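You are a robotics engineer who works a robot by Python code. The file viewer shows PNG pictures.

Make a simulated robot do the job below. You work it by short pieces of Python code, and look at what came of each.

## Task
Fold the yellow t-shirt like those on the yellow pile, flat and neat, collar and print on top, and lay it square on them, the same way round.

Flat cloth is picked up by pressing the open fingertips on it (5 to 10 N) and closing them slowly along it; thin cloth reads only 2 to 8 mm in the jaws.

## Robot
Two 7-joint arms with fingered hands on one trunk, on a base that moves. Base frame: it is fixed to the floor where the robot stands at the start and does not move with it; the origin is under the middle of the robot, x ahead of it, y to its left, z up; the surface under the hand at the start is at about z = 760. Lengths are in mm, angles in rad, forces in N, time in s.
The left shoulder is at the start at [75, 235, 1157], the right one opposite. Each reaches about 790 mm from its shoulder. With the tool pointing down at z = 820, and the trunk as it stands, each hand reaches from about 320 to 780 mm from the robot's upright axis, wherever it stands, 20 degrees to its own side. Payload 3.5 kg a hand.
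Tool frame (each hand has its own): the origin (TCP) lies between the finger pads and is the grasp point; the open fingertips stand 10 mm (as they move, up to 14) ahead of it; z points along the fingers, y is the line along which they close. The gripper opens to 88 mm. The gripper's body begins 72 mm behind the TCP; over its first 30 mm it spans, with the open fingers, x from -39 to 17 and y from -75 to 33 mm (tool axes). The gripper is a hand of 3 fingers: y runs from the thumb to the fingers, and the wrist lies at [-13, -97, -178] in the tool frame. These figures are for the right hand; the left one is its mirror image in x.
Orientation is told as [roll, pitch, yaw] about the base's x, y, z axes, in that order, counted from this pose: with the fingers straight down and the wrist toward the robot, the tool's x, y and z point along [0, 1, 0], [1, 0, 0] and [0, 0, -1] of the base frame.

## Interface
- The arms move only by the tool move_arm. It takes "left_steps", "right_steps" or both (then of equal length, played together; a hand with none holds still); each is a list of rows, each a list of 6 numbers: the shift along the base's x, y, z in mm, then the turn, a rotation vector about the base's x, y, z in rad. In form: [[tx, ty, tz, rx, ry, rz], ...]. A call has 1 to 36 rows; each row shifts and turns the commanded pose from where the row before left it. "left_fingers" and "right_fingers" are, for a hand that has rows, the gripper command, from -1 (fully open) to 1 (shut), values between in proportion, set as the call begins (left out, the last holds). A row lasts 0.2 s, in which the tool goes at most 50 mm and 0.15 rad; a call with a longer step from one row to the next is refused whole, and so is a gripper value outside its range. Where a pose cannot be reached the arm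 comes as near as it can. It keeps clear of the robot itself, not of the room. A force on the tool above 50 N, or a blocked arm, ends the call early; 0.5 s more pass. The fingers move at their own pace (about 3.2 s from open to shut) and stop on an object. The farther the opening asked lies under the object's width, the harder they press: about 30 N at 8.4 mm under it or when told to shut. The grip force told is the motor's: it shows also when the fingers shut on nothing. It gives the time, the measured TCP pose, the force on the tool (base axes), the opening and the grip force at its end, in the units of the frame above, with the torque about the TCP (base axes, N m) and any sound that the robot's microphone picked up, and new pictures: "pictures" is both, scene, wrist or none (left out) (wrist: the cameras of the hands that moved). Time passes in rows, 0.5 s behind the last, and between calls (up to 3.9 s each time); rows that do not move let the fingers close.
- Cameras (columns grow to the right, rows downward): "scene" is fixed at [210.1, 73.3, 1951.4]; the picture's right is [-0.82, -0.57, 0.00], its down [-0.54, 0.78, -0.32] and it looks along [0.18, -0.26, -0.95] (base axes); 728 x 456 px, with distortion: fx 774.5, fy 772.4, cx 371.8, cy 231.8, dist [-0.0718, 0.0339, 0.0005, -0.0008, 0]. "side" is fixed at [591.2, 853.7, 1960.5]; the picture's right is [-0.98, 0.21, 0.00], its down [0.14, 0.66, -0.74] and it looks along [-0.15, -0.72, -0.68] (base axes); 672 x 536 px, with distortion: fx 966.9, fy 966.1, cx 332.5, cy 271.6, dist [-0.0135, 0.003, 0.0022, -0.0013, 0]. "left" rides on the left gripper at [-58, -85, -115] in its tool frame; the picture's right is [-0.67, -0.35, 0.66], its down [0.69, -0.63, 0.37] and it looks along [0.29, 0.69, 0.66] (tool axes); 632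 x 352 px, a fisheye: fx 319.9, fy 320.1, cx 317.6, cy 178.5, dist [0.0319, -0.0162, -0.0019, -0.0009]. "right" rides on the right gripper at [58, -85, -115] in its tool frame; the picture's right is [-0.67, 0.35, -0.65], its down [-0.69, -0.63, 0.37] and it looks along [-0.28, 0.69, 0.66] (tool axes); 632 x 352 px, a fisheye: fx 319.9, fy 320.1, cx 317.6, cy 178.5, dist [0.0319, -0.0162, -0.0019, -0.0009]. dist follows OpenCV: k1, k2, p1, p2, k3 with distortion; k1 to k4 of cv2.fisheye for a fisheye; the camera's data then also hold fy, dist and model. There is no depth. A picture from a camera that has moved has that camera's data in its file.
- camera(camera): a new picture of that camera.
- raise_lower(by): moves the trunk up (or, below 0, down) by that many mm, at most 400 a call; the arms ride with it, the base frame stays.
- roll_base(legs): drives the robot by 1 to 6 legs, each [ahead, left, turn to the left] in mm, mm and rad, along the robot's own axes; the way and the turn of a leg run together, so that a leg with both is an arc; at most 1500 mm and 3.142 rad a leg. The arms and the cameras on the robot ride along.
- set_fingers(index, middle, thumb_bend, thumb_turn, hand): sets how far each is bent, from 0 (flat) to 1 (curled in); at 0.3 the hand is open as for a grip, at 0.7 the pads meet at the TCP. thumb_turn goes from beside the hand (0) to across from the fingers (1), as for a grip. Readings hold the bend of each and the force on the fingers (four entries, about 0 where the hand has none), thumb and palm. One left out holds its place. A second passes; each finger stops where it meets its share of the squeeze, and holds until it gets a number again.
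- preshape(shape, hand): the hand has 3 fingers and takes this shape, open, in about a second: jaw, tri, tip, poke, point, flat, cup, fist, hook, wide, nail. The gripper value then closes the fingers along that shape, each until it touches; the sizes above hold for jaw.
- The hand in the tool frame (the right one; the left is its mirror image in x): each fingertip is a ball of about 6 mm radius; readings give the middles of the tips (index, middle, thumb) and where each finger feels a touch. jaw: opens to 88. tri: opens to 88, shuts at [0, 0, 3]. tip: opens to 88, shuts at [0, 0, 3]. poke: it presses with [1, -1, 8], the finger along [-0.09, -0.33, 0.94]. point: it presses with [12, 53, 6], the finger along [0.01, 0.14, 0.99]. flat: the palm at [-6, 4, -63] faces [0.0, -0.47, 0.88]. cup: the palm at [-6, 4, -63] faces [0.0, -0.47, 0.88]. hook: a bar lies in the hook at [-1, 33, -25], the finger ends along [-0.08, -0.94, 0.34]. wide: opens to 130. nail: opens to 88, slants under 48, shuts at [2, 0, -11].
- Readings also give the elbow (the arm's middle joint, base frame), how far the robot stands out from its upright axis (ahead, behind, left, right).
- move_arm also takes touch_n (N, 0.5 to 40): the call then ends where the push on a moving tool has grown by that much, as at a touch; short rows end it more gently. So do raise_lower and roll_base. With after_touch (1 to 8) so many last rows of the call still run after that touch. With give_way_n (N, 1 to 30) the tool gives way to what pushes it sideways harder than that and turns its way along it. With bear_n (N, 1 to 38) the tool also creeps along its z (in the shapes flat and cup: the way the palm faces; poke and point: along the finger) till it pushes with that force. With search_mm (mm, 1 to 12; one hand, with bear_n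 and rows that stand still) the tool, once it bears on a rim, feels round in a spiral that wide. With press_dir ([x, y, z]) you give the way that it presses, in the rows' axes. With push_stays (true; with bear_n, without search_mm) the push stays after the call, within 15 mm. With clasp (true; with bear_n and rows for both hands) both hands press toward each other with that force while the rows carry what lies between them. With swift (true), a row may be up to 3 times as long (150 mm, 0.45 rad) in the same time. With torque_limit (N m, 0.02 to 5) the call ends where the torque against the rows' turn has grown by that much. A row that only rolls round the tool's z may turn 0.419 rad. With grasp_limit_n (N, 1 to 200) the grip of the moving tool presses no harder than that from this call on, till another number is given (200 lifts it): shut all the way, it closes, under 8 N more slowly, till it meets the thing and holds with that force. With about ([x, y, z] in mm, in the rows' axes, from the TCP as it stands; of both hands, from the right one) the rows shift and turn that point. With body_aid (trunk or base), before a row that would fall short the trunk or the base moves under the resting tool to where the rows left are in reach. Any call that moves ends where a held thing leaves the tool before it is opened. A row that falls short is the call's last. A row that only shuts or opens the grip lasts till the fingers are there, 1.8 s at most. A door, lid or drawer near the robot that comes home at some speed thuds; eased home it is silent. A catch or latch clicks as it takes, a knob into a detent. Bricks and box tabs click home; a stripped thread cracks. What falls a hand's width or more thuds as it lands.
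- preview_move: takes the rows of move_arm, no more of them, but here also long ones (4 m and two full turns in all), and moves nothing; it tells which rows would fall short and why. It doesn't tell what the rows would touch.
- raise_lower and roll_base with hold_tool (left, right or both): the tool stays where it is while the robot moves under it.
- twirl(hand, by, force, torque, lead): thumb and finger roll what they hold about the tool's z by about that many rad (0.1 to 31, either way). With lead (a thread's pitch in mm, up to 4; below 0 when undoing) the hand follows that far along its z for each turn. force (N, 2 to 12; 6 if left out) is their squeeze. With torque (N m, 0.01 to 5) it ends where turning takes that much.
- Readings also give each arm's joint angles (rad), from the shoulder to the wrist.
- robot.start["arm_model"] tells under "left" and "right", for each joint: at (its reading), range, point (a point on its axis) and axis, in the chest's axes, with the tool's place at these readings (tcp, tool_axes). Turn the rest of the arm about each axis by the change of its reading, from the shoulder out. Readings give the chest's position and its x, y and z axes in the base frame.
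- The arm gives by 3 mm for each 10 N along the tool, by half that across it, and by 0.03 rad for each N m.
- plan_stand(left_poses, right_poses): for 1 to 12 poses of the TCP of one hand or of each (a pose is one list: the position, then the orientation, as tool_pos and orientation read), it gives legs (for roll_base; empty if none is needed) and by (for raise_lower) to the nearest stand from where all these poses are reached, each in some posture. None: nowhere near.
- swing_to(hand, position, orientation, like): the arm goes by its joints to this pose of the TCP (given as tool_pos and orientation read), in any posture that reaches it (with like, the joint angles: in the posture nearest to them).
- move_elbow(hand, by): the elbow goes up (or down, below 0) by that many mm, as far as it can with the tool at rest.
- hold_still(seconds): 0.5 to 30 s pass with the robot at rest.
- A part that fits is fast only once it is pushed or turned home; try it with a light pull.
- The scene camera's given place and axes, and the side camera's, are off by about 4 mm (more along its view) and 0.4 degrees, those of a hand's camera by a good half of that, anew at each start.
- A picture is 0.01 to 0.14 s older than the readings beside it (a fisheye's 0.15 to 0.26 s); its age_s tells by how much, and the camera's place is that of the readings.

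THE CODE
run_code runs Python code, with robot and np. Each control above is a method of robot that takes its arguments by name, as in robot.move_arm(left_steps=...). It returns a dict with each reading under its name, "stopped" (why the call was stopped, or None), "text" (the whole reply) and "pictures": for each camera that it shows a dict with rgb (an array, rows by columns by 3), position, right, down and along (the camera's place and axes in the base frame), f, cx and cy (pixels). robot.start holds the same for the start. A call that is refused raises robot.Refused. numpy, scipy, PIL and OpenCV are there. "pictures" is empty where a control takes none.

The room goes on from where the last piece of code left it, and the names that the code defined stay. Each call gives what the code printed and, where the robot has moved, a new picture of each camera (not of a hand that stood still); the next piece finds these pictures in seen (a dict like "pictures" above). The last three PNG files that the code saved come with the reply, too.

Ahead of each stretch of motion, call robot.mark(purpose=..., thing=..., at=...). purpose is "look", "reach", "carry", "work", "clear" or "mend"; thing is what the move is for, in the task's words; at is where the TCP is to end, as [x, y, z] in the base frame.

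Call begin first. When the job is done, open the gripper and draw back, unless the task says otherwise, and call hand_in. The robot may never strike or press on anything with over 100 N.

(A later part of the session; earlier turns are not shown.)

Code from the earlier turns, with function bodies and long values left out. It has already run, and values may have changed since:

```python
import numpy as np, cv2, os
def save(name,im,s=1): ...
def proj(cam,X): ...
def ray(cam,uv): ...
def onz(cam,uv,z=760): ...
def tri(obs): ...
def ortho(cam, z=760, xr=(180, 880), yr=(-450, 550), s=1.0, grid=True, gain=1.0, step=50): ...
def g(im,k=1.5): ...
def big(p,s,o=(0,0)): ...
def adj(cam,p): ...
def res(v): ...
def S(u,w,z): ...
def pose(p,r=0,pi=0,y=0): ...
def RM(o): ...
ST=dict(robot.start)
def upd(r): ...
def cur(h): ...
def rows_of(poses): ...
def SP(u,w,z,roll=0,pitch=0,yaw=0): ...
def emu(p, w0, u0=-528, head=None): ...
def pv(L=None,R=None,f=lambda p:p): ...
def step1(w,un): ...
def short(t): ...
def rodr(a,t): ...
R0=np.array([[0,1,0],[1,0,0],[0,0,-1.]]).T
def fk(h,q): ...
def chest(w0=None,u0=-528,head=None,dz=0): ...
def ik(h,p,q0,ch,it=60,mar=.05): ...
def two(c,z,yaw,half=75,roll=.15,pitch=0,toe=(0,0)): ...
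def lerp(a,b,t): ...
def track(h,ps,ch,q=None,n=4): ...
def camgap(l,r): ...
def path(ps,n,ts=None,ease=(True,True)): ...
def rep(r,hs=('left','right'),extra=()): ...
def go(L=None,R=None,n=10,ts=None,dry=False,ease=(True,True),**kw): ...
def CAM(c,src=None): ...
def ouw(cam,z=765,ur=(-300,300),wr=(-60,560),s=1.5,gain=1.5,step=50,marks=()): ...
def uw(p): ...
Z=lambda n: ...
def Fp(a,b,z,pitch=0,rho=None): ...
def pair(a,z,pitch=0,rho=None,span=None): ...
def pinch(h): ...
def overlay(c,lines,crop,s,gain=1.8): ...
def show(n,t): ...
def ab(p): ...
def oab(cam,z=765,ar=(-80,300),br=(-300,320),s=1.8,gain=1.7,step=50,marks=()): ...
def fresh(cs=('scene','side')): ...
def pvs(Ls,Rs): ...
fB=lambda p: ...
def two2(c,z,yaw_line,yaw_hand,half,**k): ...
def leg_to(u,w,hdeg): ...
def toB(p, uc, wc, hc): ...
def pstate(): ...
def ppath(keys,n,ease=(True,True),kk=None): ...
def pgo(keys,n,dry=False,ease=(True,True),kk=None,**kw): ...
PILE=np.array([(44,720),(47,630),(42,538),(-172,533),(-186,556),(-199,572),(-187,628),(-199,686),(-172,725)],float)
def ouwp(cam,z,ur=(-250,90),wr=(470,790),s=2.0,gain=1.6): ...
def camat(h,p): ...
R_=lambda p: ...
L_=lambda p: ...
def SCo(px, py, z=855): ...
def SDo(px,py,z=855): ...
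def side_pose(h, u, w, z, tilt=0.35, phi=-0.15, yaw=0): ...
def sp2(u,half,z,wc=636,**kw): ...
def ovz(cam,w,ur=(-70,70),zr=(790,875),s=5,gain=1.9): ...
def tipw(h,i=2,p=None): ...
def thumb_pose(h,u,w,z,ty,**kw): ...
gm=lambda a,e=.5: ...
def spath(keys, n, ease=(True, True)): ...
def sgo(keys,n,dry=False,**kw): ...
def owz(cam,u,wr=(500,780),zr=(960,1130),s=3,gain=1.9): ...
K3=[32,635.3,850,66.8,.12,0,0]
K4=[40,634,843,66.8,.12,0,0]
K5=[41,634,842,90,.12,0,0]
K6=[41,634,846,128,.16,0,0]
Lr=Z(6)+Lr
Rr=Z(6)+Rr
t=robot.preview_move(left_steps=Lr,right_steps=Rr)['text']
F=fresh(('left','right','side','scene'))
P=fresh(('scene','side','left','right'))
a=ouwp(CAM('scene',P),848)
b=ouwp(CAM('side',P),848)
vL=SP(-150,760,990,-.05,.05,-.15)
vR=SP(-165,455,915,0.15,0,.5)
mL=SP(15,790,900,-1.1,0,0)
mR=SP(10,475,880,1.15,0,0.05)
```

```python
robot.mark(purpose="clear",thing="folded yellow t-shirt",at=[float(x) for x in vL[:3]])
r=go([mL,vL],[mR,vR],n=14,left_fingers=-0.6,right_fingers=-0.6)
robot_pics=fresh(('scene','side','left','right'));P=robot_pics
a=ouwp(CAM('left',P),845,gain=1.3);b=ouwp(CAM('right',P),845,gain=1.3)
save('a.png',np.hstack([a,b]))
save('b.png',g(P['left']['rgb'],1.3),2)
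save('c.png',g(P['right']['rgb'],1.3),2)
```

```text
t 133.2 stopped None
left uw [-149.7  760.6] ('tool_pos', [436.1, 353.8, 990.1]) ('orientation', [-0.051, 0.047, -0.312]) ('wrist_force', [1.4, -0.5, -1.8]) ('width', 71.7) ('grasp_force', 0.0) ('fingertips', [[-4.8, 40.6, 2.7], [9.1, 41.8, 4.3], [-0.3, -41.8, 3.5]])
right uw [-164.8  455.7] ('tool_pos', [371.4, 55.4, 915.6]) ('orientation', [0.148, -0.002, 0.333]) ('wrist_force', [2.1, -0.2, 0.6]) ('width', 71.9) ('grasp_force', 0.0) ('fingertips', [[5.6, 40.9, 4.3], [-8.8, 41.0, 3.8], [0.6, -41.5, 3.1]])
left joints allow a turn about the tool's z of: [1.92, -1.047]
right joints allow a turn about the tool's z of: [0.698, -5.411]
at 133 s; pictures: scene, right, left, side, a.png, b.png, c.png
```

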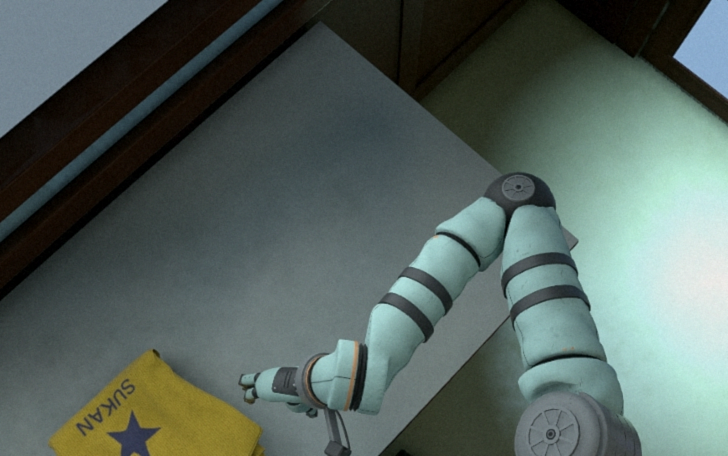

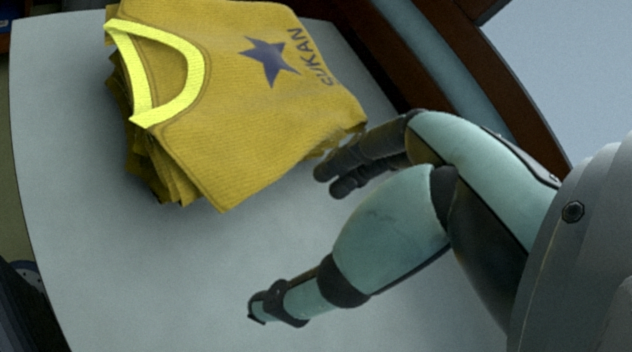

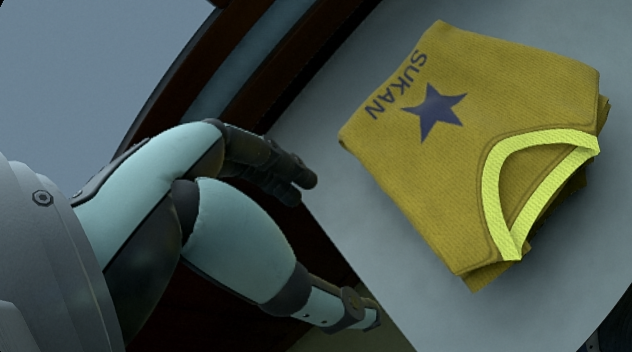

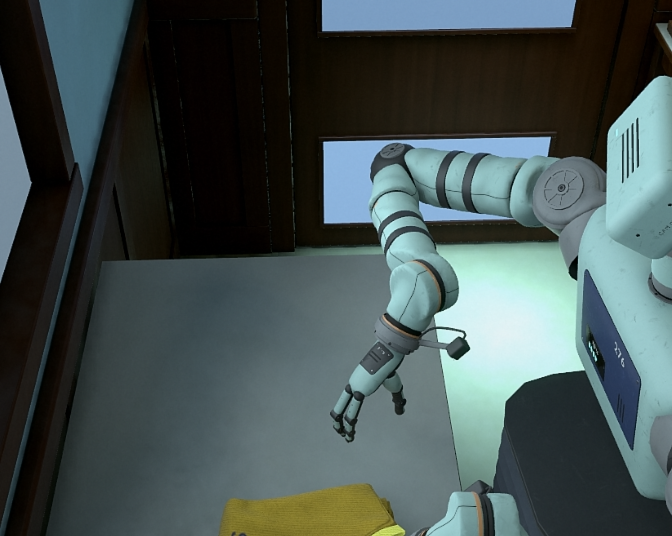

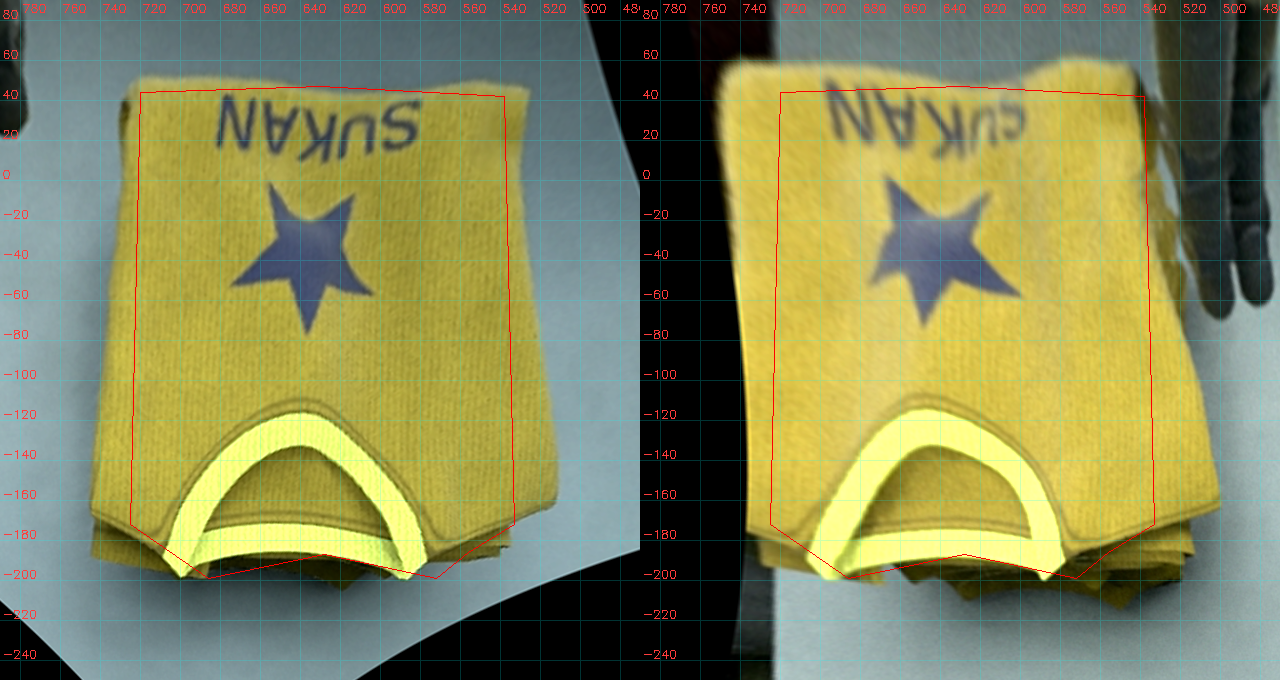

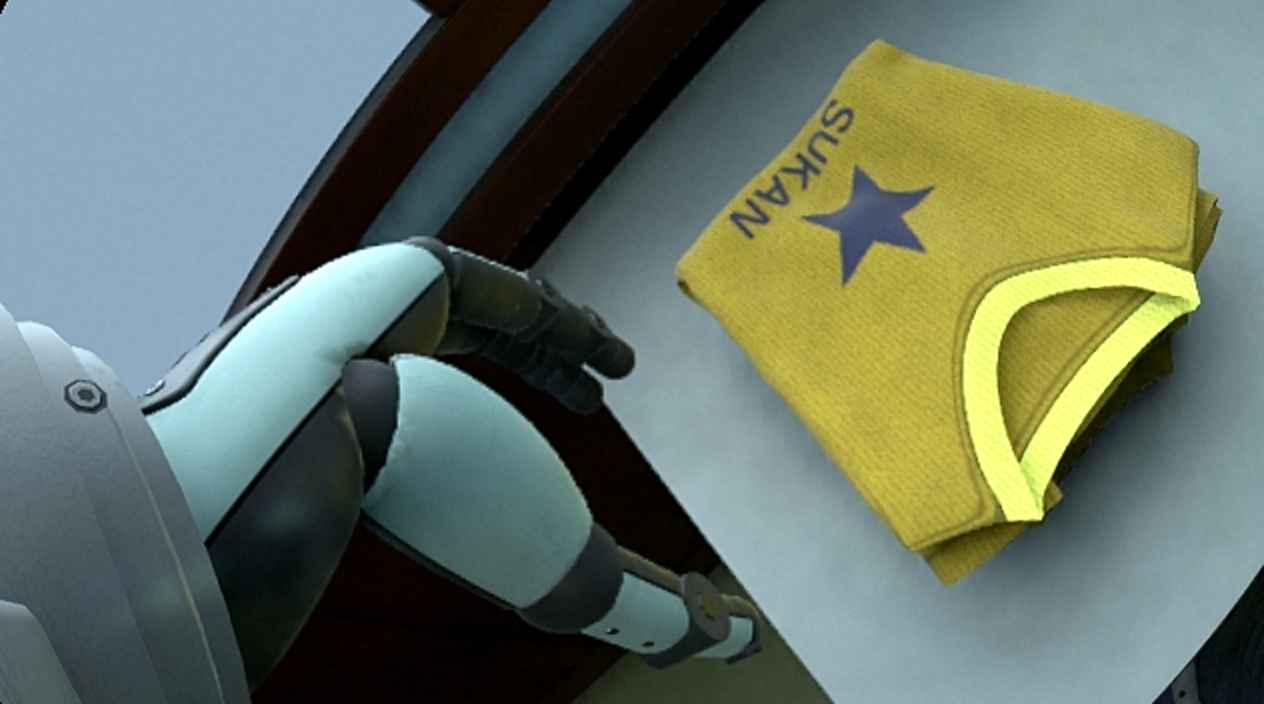

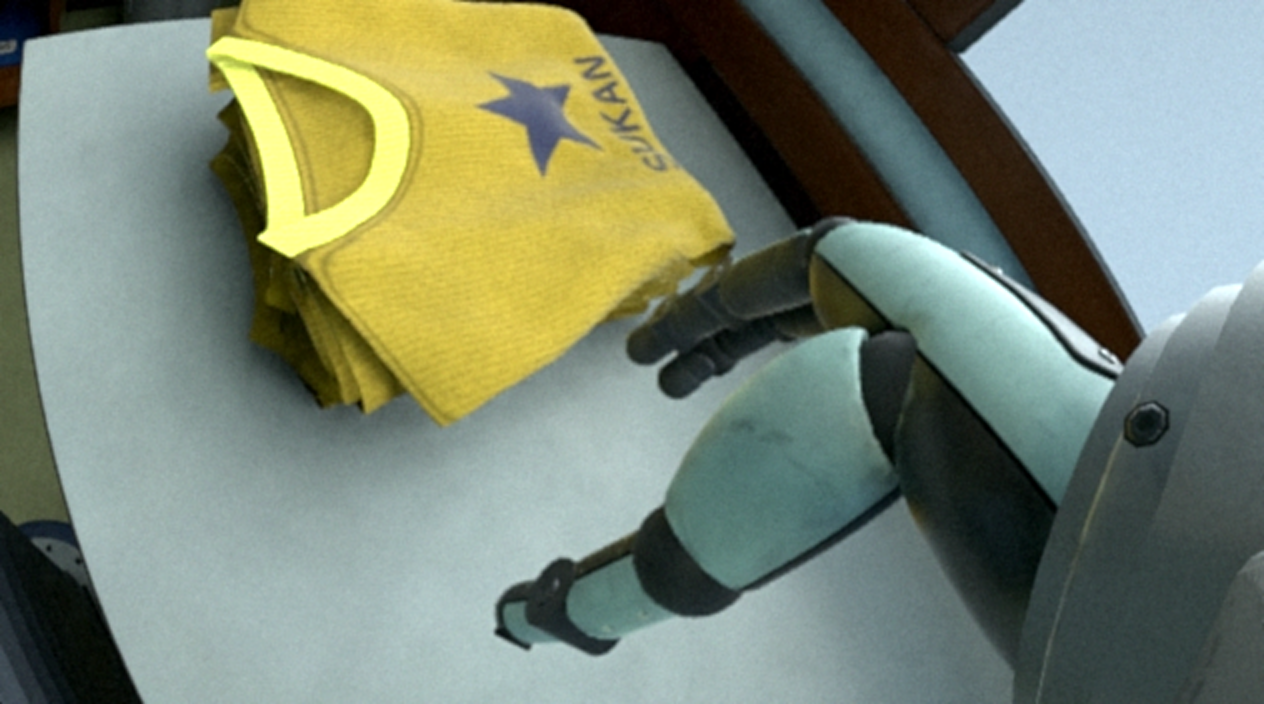

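```python
cl,cr,cs,cd=[CAM(c,P) for c in('left','right','scene','side')]
def T(*obs):
    X,e=tri(obs);return uw(X).round(1),X[2].round(1),e
L_=lambda p:(cl,big(p,2));R_=lambda p:(cr,big(p,2))
print('R shoulder',T(L_((1198,143)),R_((450,424))))
print('R collar tip',T(L_((1199,305)),R_((258,238))))
print('L collar tip',T(L_((1040,520)),R_((207,53))))
print('R hem corner',T(L_((1222,210)),R_((366,413))))
print('star tip',T(L_((927,253)),R_((478,106))))
print('R fold corner',T(L_((880,40)),R_((735,240))))
for n,p in (('L shoulder',(915,552)),('L hem',(948,585)),('L fold',(678,272))):
    print(n,[ (z,uw(onz(cl,big(p,2),z)[0]).round(0)) for z in (830,840,850)])
save('a.png',g(P['right']['rgb'][80:240,100:400],1.4),4.5)
save('b.png',g(P['left']['rgb'][0:310,320:632],1.4),3.3)
```

```text
R shoulder (array([-156.9,  502.6]), np.float64(834.1), [2.1, 2.1])
R collar tip (array([-199.9,  588. ]), np.float64(845.5), [0.0, 0.0])
L collar tip (array([-198.,  700.]), np.float64(841.2), [0.2, 0.2])
R hem corner (array([-180.1,  521.6]), np.float64(819.4), [3.1, 3.1])
star tip (array([-82.2, 639.1]), np.float64(853.9), [1.2, 1.2])
R fold corner (array([ 28.3, 536.1]), np.float64(860.0), [1.4, 1.4])
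L shoulder [(830, array([-164.,  745.])), (840, array([-167.,  744.])), (850, array([-169.,  743.]))]
L hem [(830, array([-185.,  745.])), (840, array([-187.,  744.])), (850, array([-189.,  743.]))]
L fold [(830, array([ 61., 724.])), (840, array([ 51., 724.])), (850, array([ 40., 723.]))]
at 133 s; pictures: a.png, b.png
```

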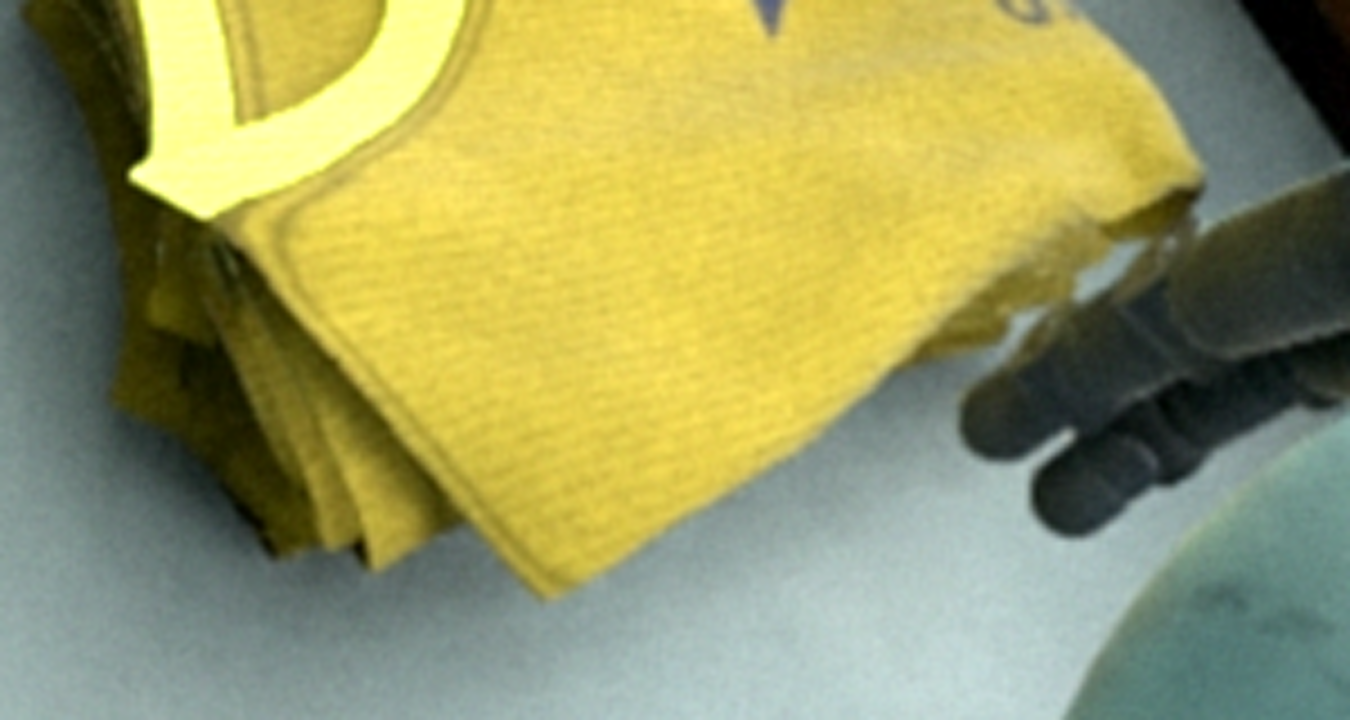

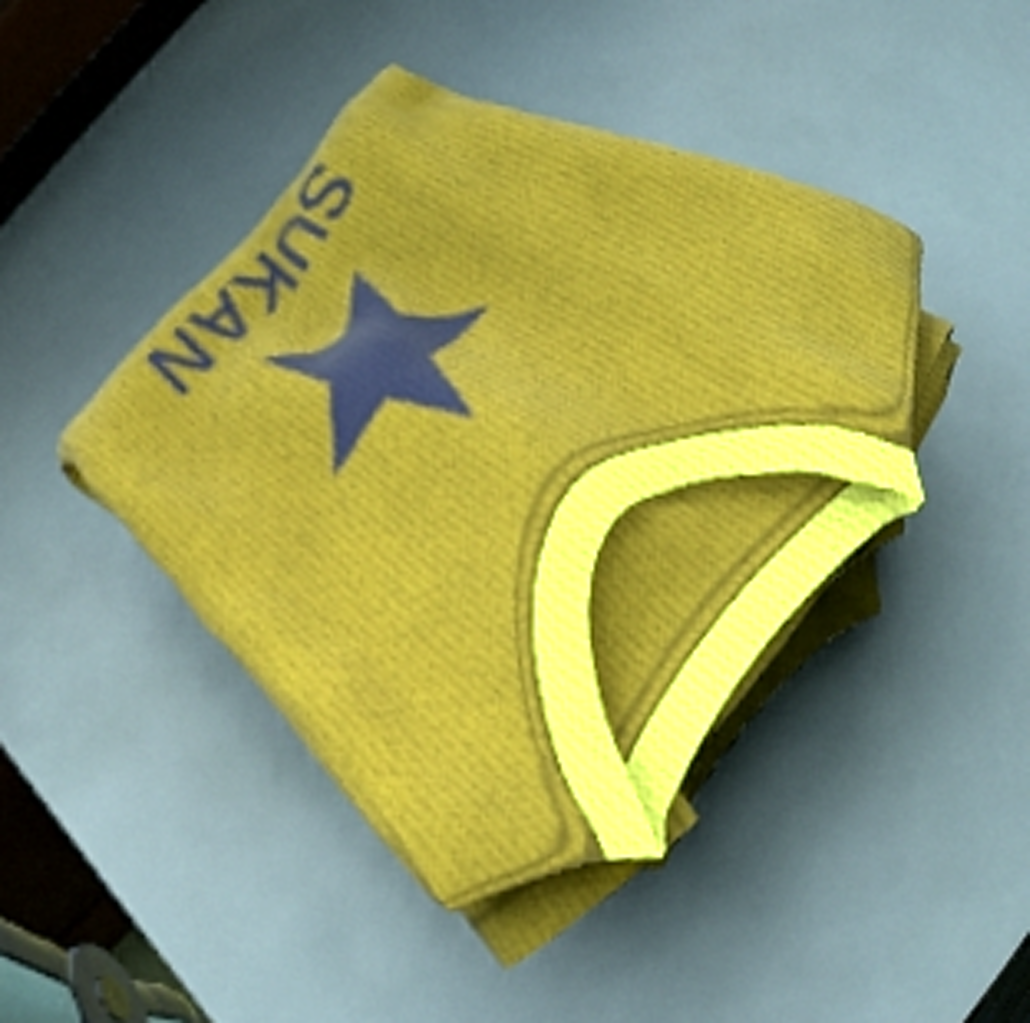

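```python
tipF=np.array([-2,89,-16.])
def FP(u,w,z,pitch=-.38,yaw=1.45,roll=0,tip=None):
    tip=tipF if tip is None else tip
    p=SP(u,w,z,roll,pitch,yaw);p[:3]-=RM(p[3:]).apply(R0@tip);return p
pinL=SP(-120,695,848,-.1,0,-.1)
for yaw in (1.57,1.35,1.15,.95):
    Rs=[FP(-135,485,822,yaw=yaw),FP(-135,508,819,yaw=yaw),FP(-135,530,850,yaw=yaw),FP(-135,590,850,yaw=yaw),FP(-200,585,853,yaw=yaw)]
    print(yaw,pvs([pinL]*5,Rs))
print(ST['right_joints'] if 'right_joints' in ST else [k for k in ST])
```

```text
1.57 every row is in reach
1.35 every row is in reach
1.15 every row is in reach
0.95 every row is in reach
['stopped', 'text', 'clock', 'left_tool_pos', 'left_orientation', 'left_wrist_force', 'left_torque', 'left_width', 'left_grasp_force', 'left_shape', 'left_bend', 'left_finger forces', 'left_fingertips', 'left_joint angles', 'left_elbow', 'right_tool_pos', 'right_orientation', 'right_wrist_force', 'right_torque', 'right_width', 'right_grasp_force', 'right_shape', 'right_bend', 'right_finger forces', 'right_fingertips', 'right_joint angles', 'right_elbow', 'trunk travel left (down, up)', 'robot x, y, heading', 'stands out', 'chest position', 'chest axes', 'pictures', 'arm_model', "left joints allow a turn about the tool's z of", "right joints allow a turn about the tool's z of", 'left_mean force', 'right_mean force']
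at 133 s; pictures: scene, side
```

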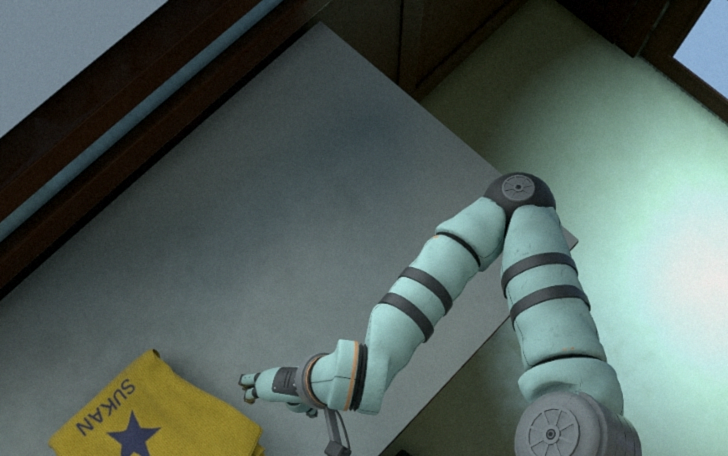

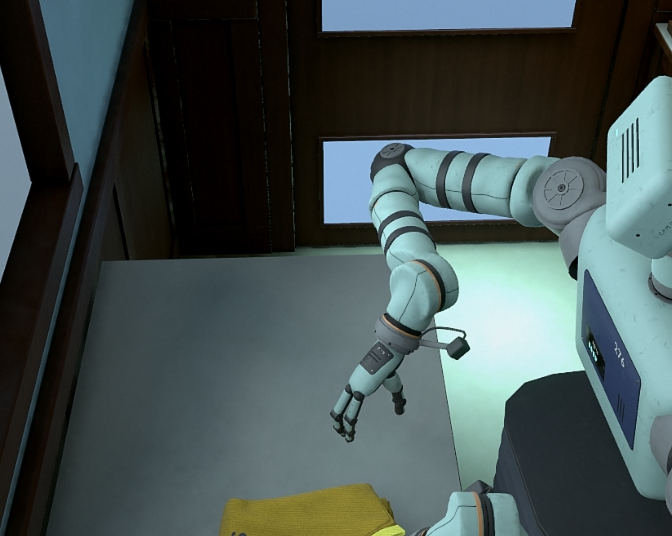

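```python
robot.mark(purpose="mend",thing="right shoulder of the yellow t-shirt",at=[float(x) for x in FP(-135,590,850)[:3]])
r=robot.preshape(shape="flat",hand="right");rep(r,hs=('right',),extra=('fingertips','bend'))
P=fresh(('right','side'))
save('a.png',g(P['right']['rgb'],1.3),2)
```

```text
t 134.1 stopped None
right uw [-165.5  456.1] ('tool_pos', [370.8, 55.9, 915.4]) ('orientation', [0.15, 0.0, 0.333]) ('wrist_force', [2.3, -0.5, 2.0]) ('width', 80.6) ('grasp_force', 0.1) ('fingertips', [[9.0, 77.9, -17.7], [-8.8, 86.2, -14.4], [41.3, 43.1, -36.6]]) ('bend', [0.04, 0.03, 0.33, 0.16])
at 134 s; pictures: scene, right, side, a.png
```

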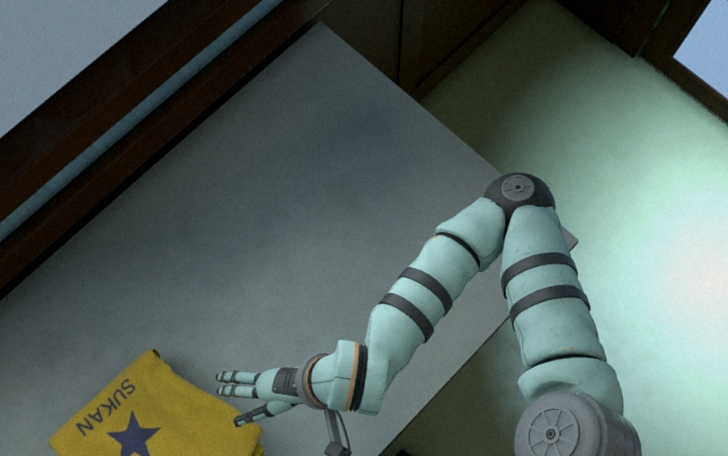

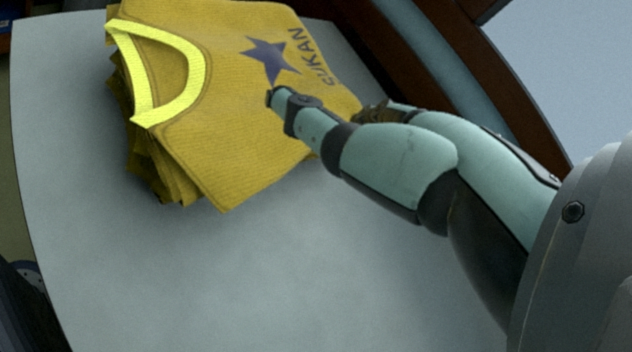

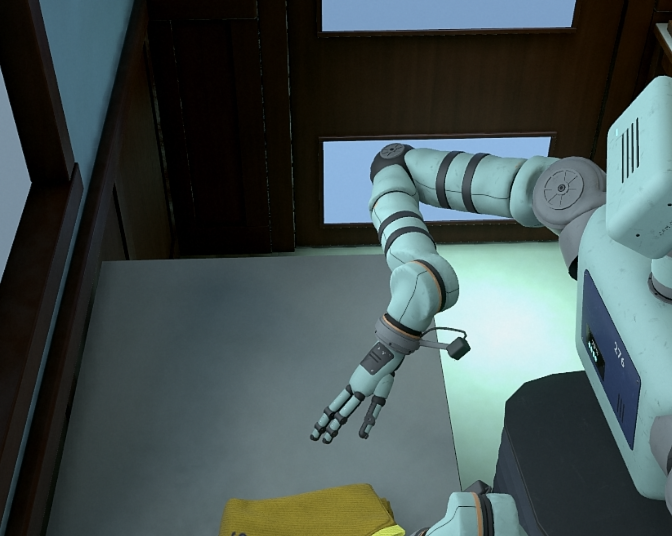

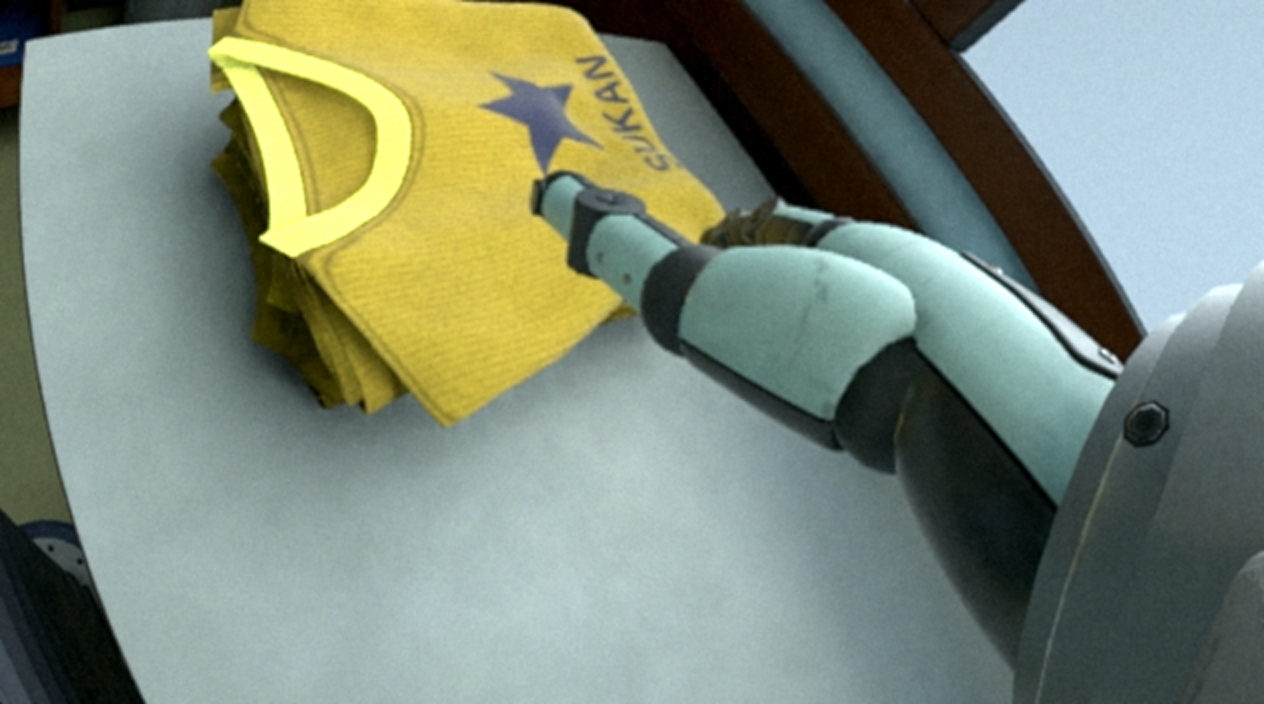

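```python
tipF=np.array([0,82,-16.])
Y=1.35
R1=FP(-122,474,862,pitch=-.3,yaw=1.15);R2=FP(-130,488,819,yaw=Y)
pinL=SP(-115,700,848,-.12,0,-.1);L1=SP(-125,712,900,-.1,0,-.1);L2=SP(-115,700,872,-.12,0,-.1)
go([L1,L2],[R1,R2],n=13,dry=True)
r=go([L1,L2],[R1,R2],n=13)
for i in range(3):print(uw(tipw('right',i)).round(1),tipw('right',i)[2].round(1),'|',uw(tipw('left',i)).round(1),tipw('left',i)[2].round(1))
P=fresh(('right','side','scene','left'))
save('a.png',g(P['right']['rgb'],1.4),2)
save('b.png',np.hstack([ouwp(CAM('scene',P),835),ouwp(CAM('side',P),835)]))
```

```text
{'left_steps': (np.float64(13.0), np.float64(0.01)), 'right_steps': (np.float64(16.3), np.float64(0.093))}
every row is in reach
left fingertips at the last pose, as now bent (base frame): [[498.0, 272.0, 870.0], [502.0, 285.0, 867.0], [419.0, 298.0, 869.0]]
right fingertips at the last pose, as now bent (base frame): [[401.0, 80.0, 819.0], [421.0, 82.0, 818.0], [358.0, 55.0, 824.0]]
t 137.7 stopped None
left uw [-115.5  699. ] ('tool_pos', [459.8, 287.4, 871.9]) ('orientation', [-0.114, 0.0, -0.26]) ('wrist_force', [-0.7, -1.2, -1.4]) ('width', 71.7) ('grasp_force', 0.0) ('fingertips', [[-4.8, 40.6, 2.7], [9.1, 41.8, 4.3], [-0.3, -41.8, 3.5]])
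right uw [-144.8  418.7] ('tool_pos', [385.1, 15.7, 774.0]) ('orientation', [-0.003, -0.377, 1.19]) ('wrist_force', [1.4, -1.4, 1.1]) ('width', 80.6) ('grasp_force', 0.1) ('fingertips', [[10.4, 80.9, -21.4], [-9.2, 89.4, -15.1], [34.3, 47.4, -40.1]])
left joints allow a turn about the tool's z of: [5.236, -0.873]
right joints allow a turn about the tool's z of: [0.0, -4.189]
[-140.6  486.8] 823.6 | [-75.6 690.1] 869.8
[-119.2  492.5] 821.0 | [-73.1 703.5] 866.6
[-172.1  454.8] 828.6 | [-157.2  702.3] 868.5
at 138 s; pictures: scene, right, left, side, a.png, b.png
```

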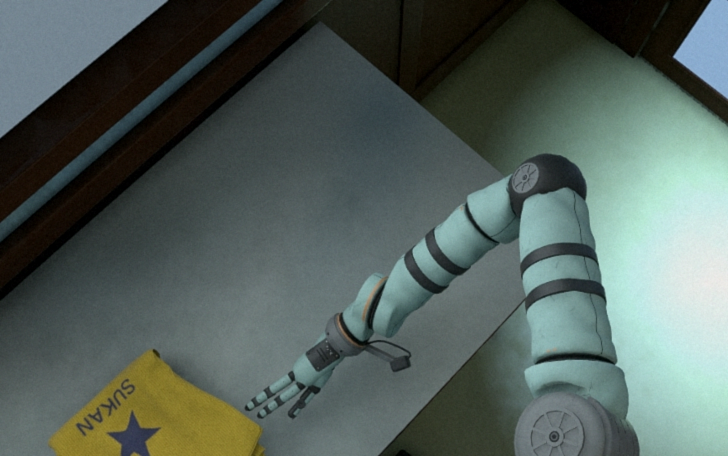

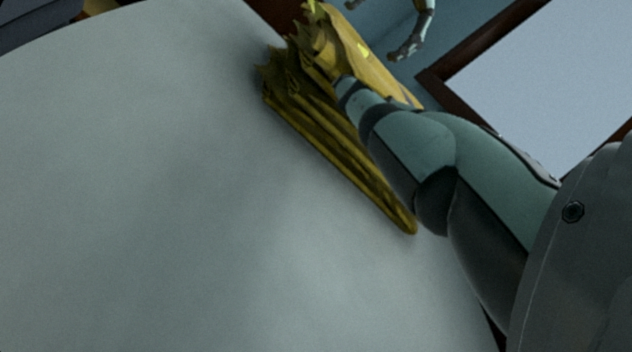

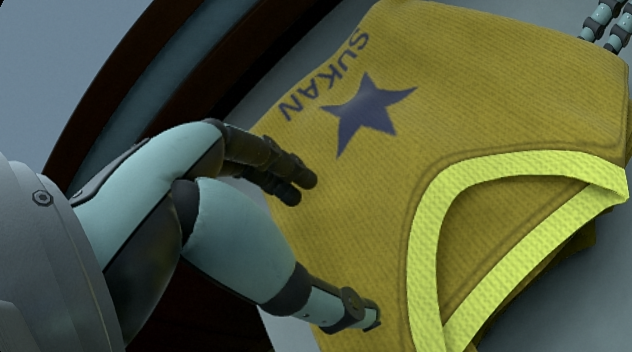

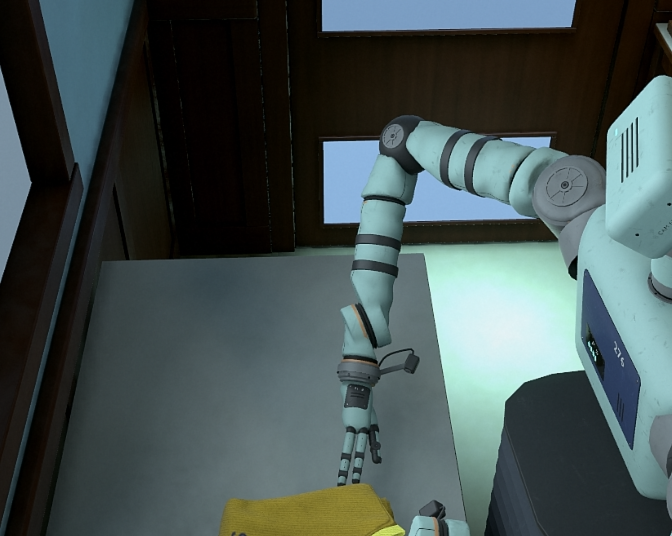

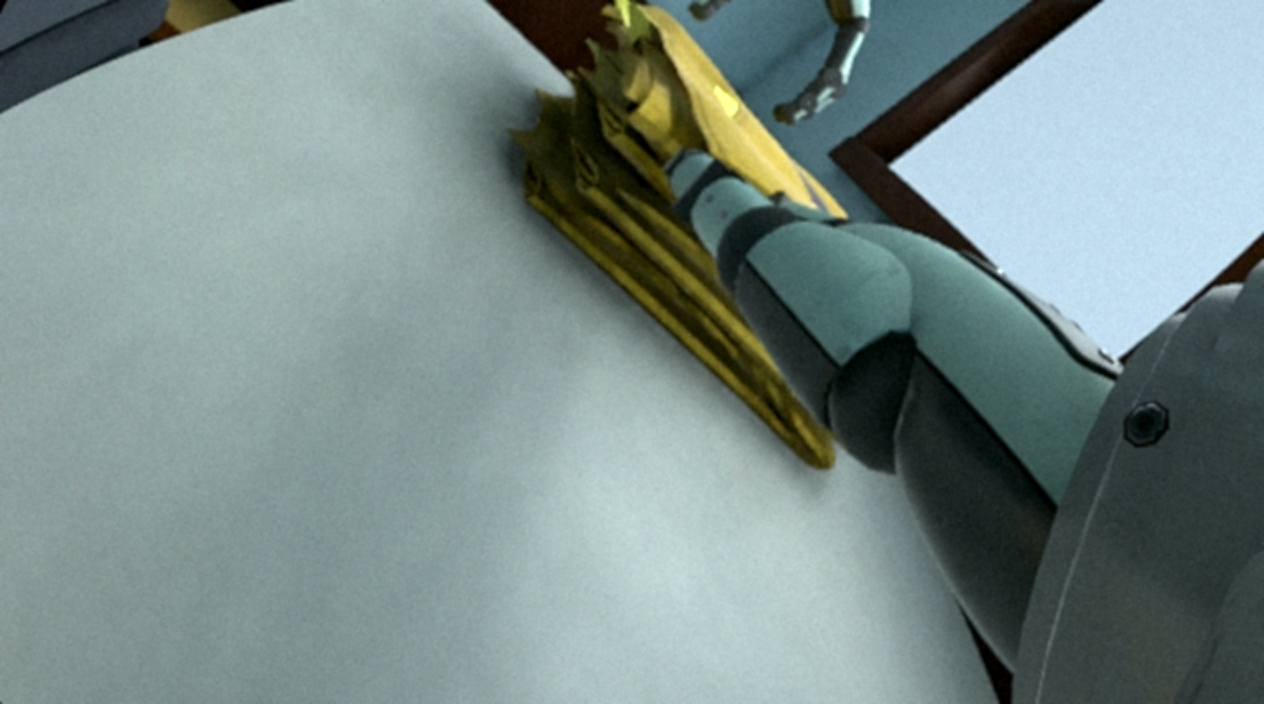

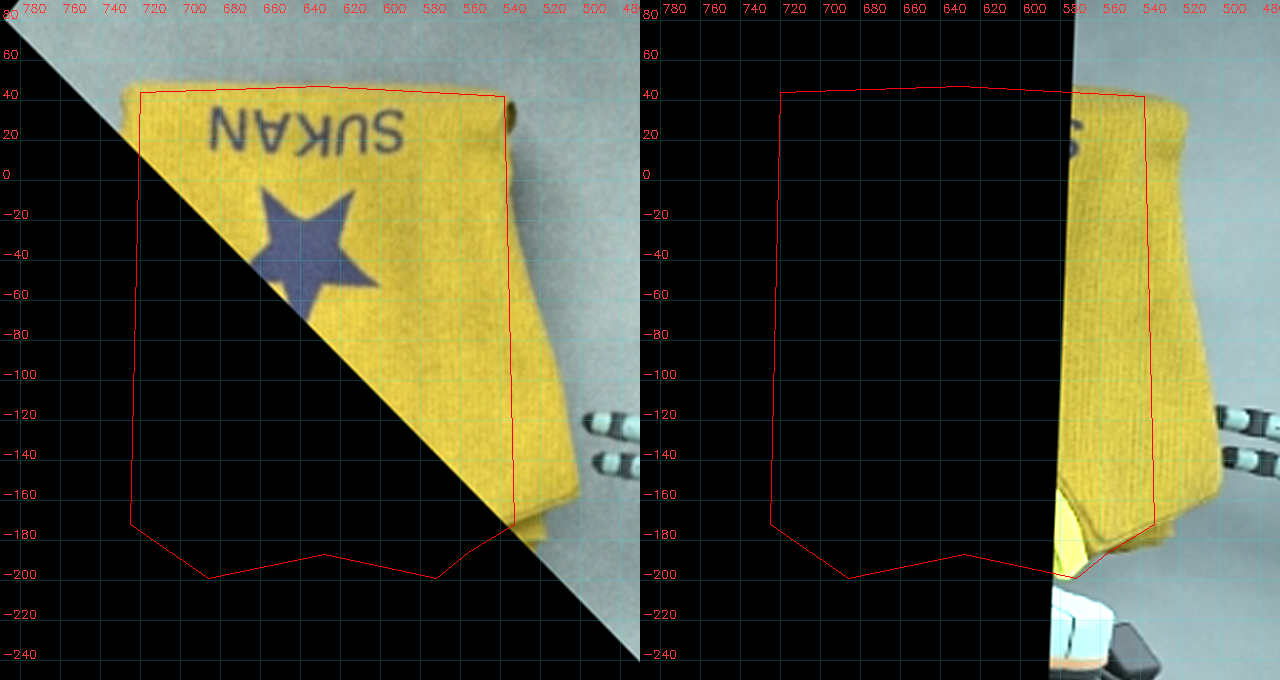

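```python
def vcam(cam,target,fov=50,size=(1200,700),gain=1.6,marks=()):
    p=np.array(cam['position'],float);a=np.array(target)-p;a/=np.linalg.norm(a)
    rt=np.cross(a,[0,0,1]);rt/=np.linalg.norm(rt);dn=np.cross(a,rt)
    f=size[0]/2/np.tan(np.radians(fov/2))
    xs,ys=np.meshgrid((np.arange(size[0])-size[0]/2)/f,(np.arange(size[1])-size[1]/2)/f)
    X=p+100*(a+xs.reshape(-1,1)*rt+ys.reshape(-1,1)*dn)
    u=proj(cam,X).reshape(size[1],size[0],2).astype(np.float32)
    im=g(cv2.remap(np.ascontiguousarray(cam['rgb']),u[...,0],u[...,1],cv2.INTER_CUBIC),gain)
    vc=dict(position=p,right=rt,down=dn,along=a,f=f,cx=size[0]/2,cy=size[1]/2,dist=[0]*5)
    for m,t in marks:
        q=proj(vc,m)[0].astype(int);cv2.circle(im,tuple(int(x) for x in q),3,(255,0,0),-1);cv2.putText(im,t,(int(q[0])+4,int(q[1])),0,.4,(255,0,0),1)
    return im,vc
cr=CAM('right',P);print(uw(np.array(cr['position'])),cr['position'][2])
mk=[(S(-157,503,z),str(z)) for z in (820,830,840,850)]+[(S(-180,522,z),'h'+str(z)) for z in (810,820,830)]
im,vc=vcam(cr,S(-140,540,825),45,marks=mk,gain=1.7);save('a.png',im)
```

```text
[-229.72808413  313.07097967] 850.0
at 138 s; pictures: a.png
```

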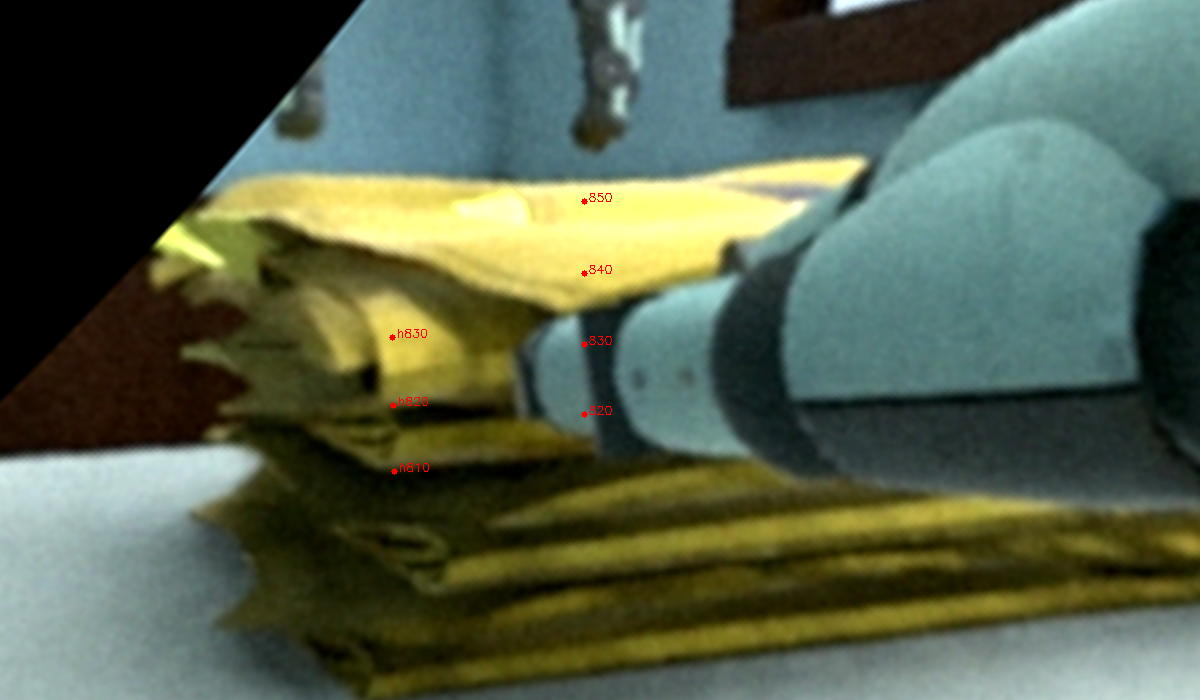

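```python
tipF=np.array([0.6,85,-18.2])
Rs=[FP(-130,511,824,yaw=Y),FP(-130,517,838,yaw=Y),FP(-130,527,851,yaw=Y),FP(-130,556,853,yaw=Y)]
pinL=SP(-115,700,849,-.12,0,-.1)
n=16
Lr=rows_of(path([cur('left'),pinL],6))+Z(n-6)
Rr=rows_of(path([cur('right')]+Rs,n))
print(robot.preview_move(left_steps=Lr,right_steps=Rr)['text'].split('\n')[0])
r=robot.move_arm(left_steps=Lr,right_steps=Rr);rep(r,extra=('fingertips','finger forces'))
def look():
    global P
    P=fresh(('right','side','scene','left'))
    for i in range(3):print(uw(tipw('right',i)).round(1),tipw('right',i)[2].round(1),'|',uw(tipw('left',i)).round(1),tipw('left',i)[2].round(1))
    im,vc=vcam(CAM('right',P),S(-140,540,840),55,gain=1.6);save('a.png',im)
    save('b.png',np.hstack([ouwp(CAM('scene',P),855),ouwp(CAM('side',P),855)]))
    save('c.png',g(P['left']['rgb'],1.3),2)
look()
```

```text
every row is in reach
t 141.2 stopped None
left uw [-115.5  700.5] ('tool_pos', [460.1, 288.9, 849.2]) ('orientation', [-0.127, 0.002, -0.269]) ('wrist_force', [-0.2, 1.0, -0.2]) ('width', 71.7) ('grasp_force', 0.0) ('fingertips', [[-4.8, 40.6, 2.7], [9.1, 41.8, 4.3], [-0.3, -41.8, 3.5]]) ('finger forces', [0.0, 0.0, 0.0, 0.0, 0.0, 0.0])
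right uw [-145.9  486.1] ('tool_pos', [395.1, 82.3, 804.2]) ('orientation', [0.005, -0.379, 1.187]) ('wrist_force', [2.8, -2.2, 1.6]) ('width', 80.6) ('grasp_force', 0.0) ('fingertips', [[10.4, 80.9, -21.4], [-9.2, 89.4, -15.1], [34.3, 47.4, -40.1]]) ('finger forces', [0.1, 0.0, 0.1, 0.0, 0.0, 0.0])
left joints allow a turn about the tool's z of: [5.061, -0.873]
right joints allow a turn about the tool's z of: [1.92, 0.0]
[-141.2  553.9] 854.1 | [-75.6 691.2] 847.0
[-119.9  559.7] 851.3 | [-73.  704.6] 843.7
[-172.8  522. ] 859.2 | [-157.1  704.2] 845.8
at 141 s; pictures: scene, right, left, side, a.png, b.png, c.png
```

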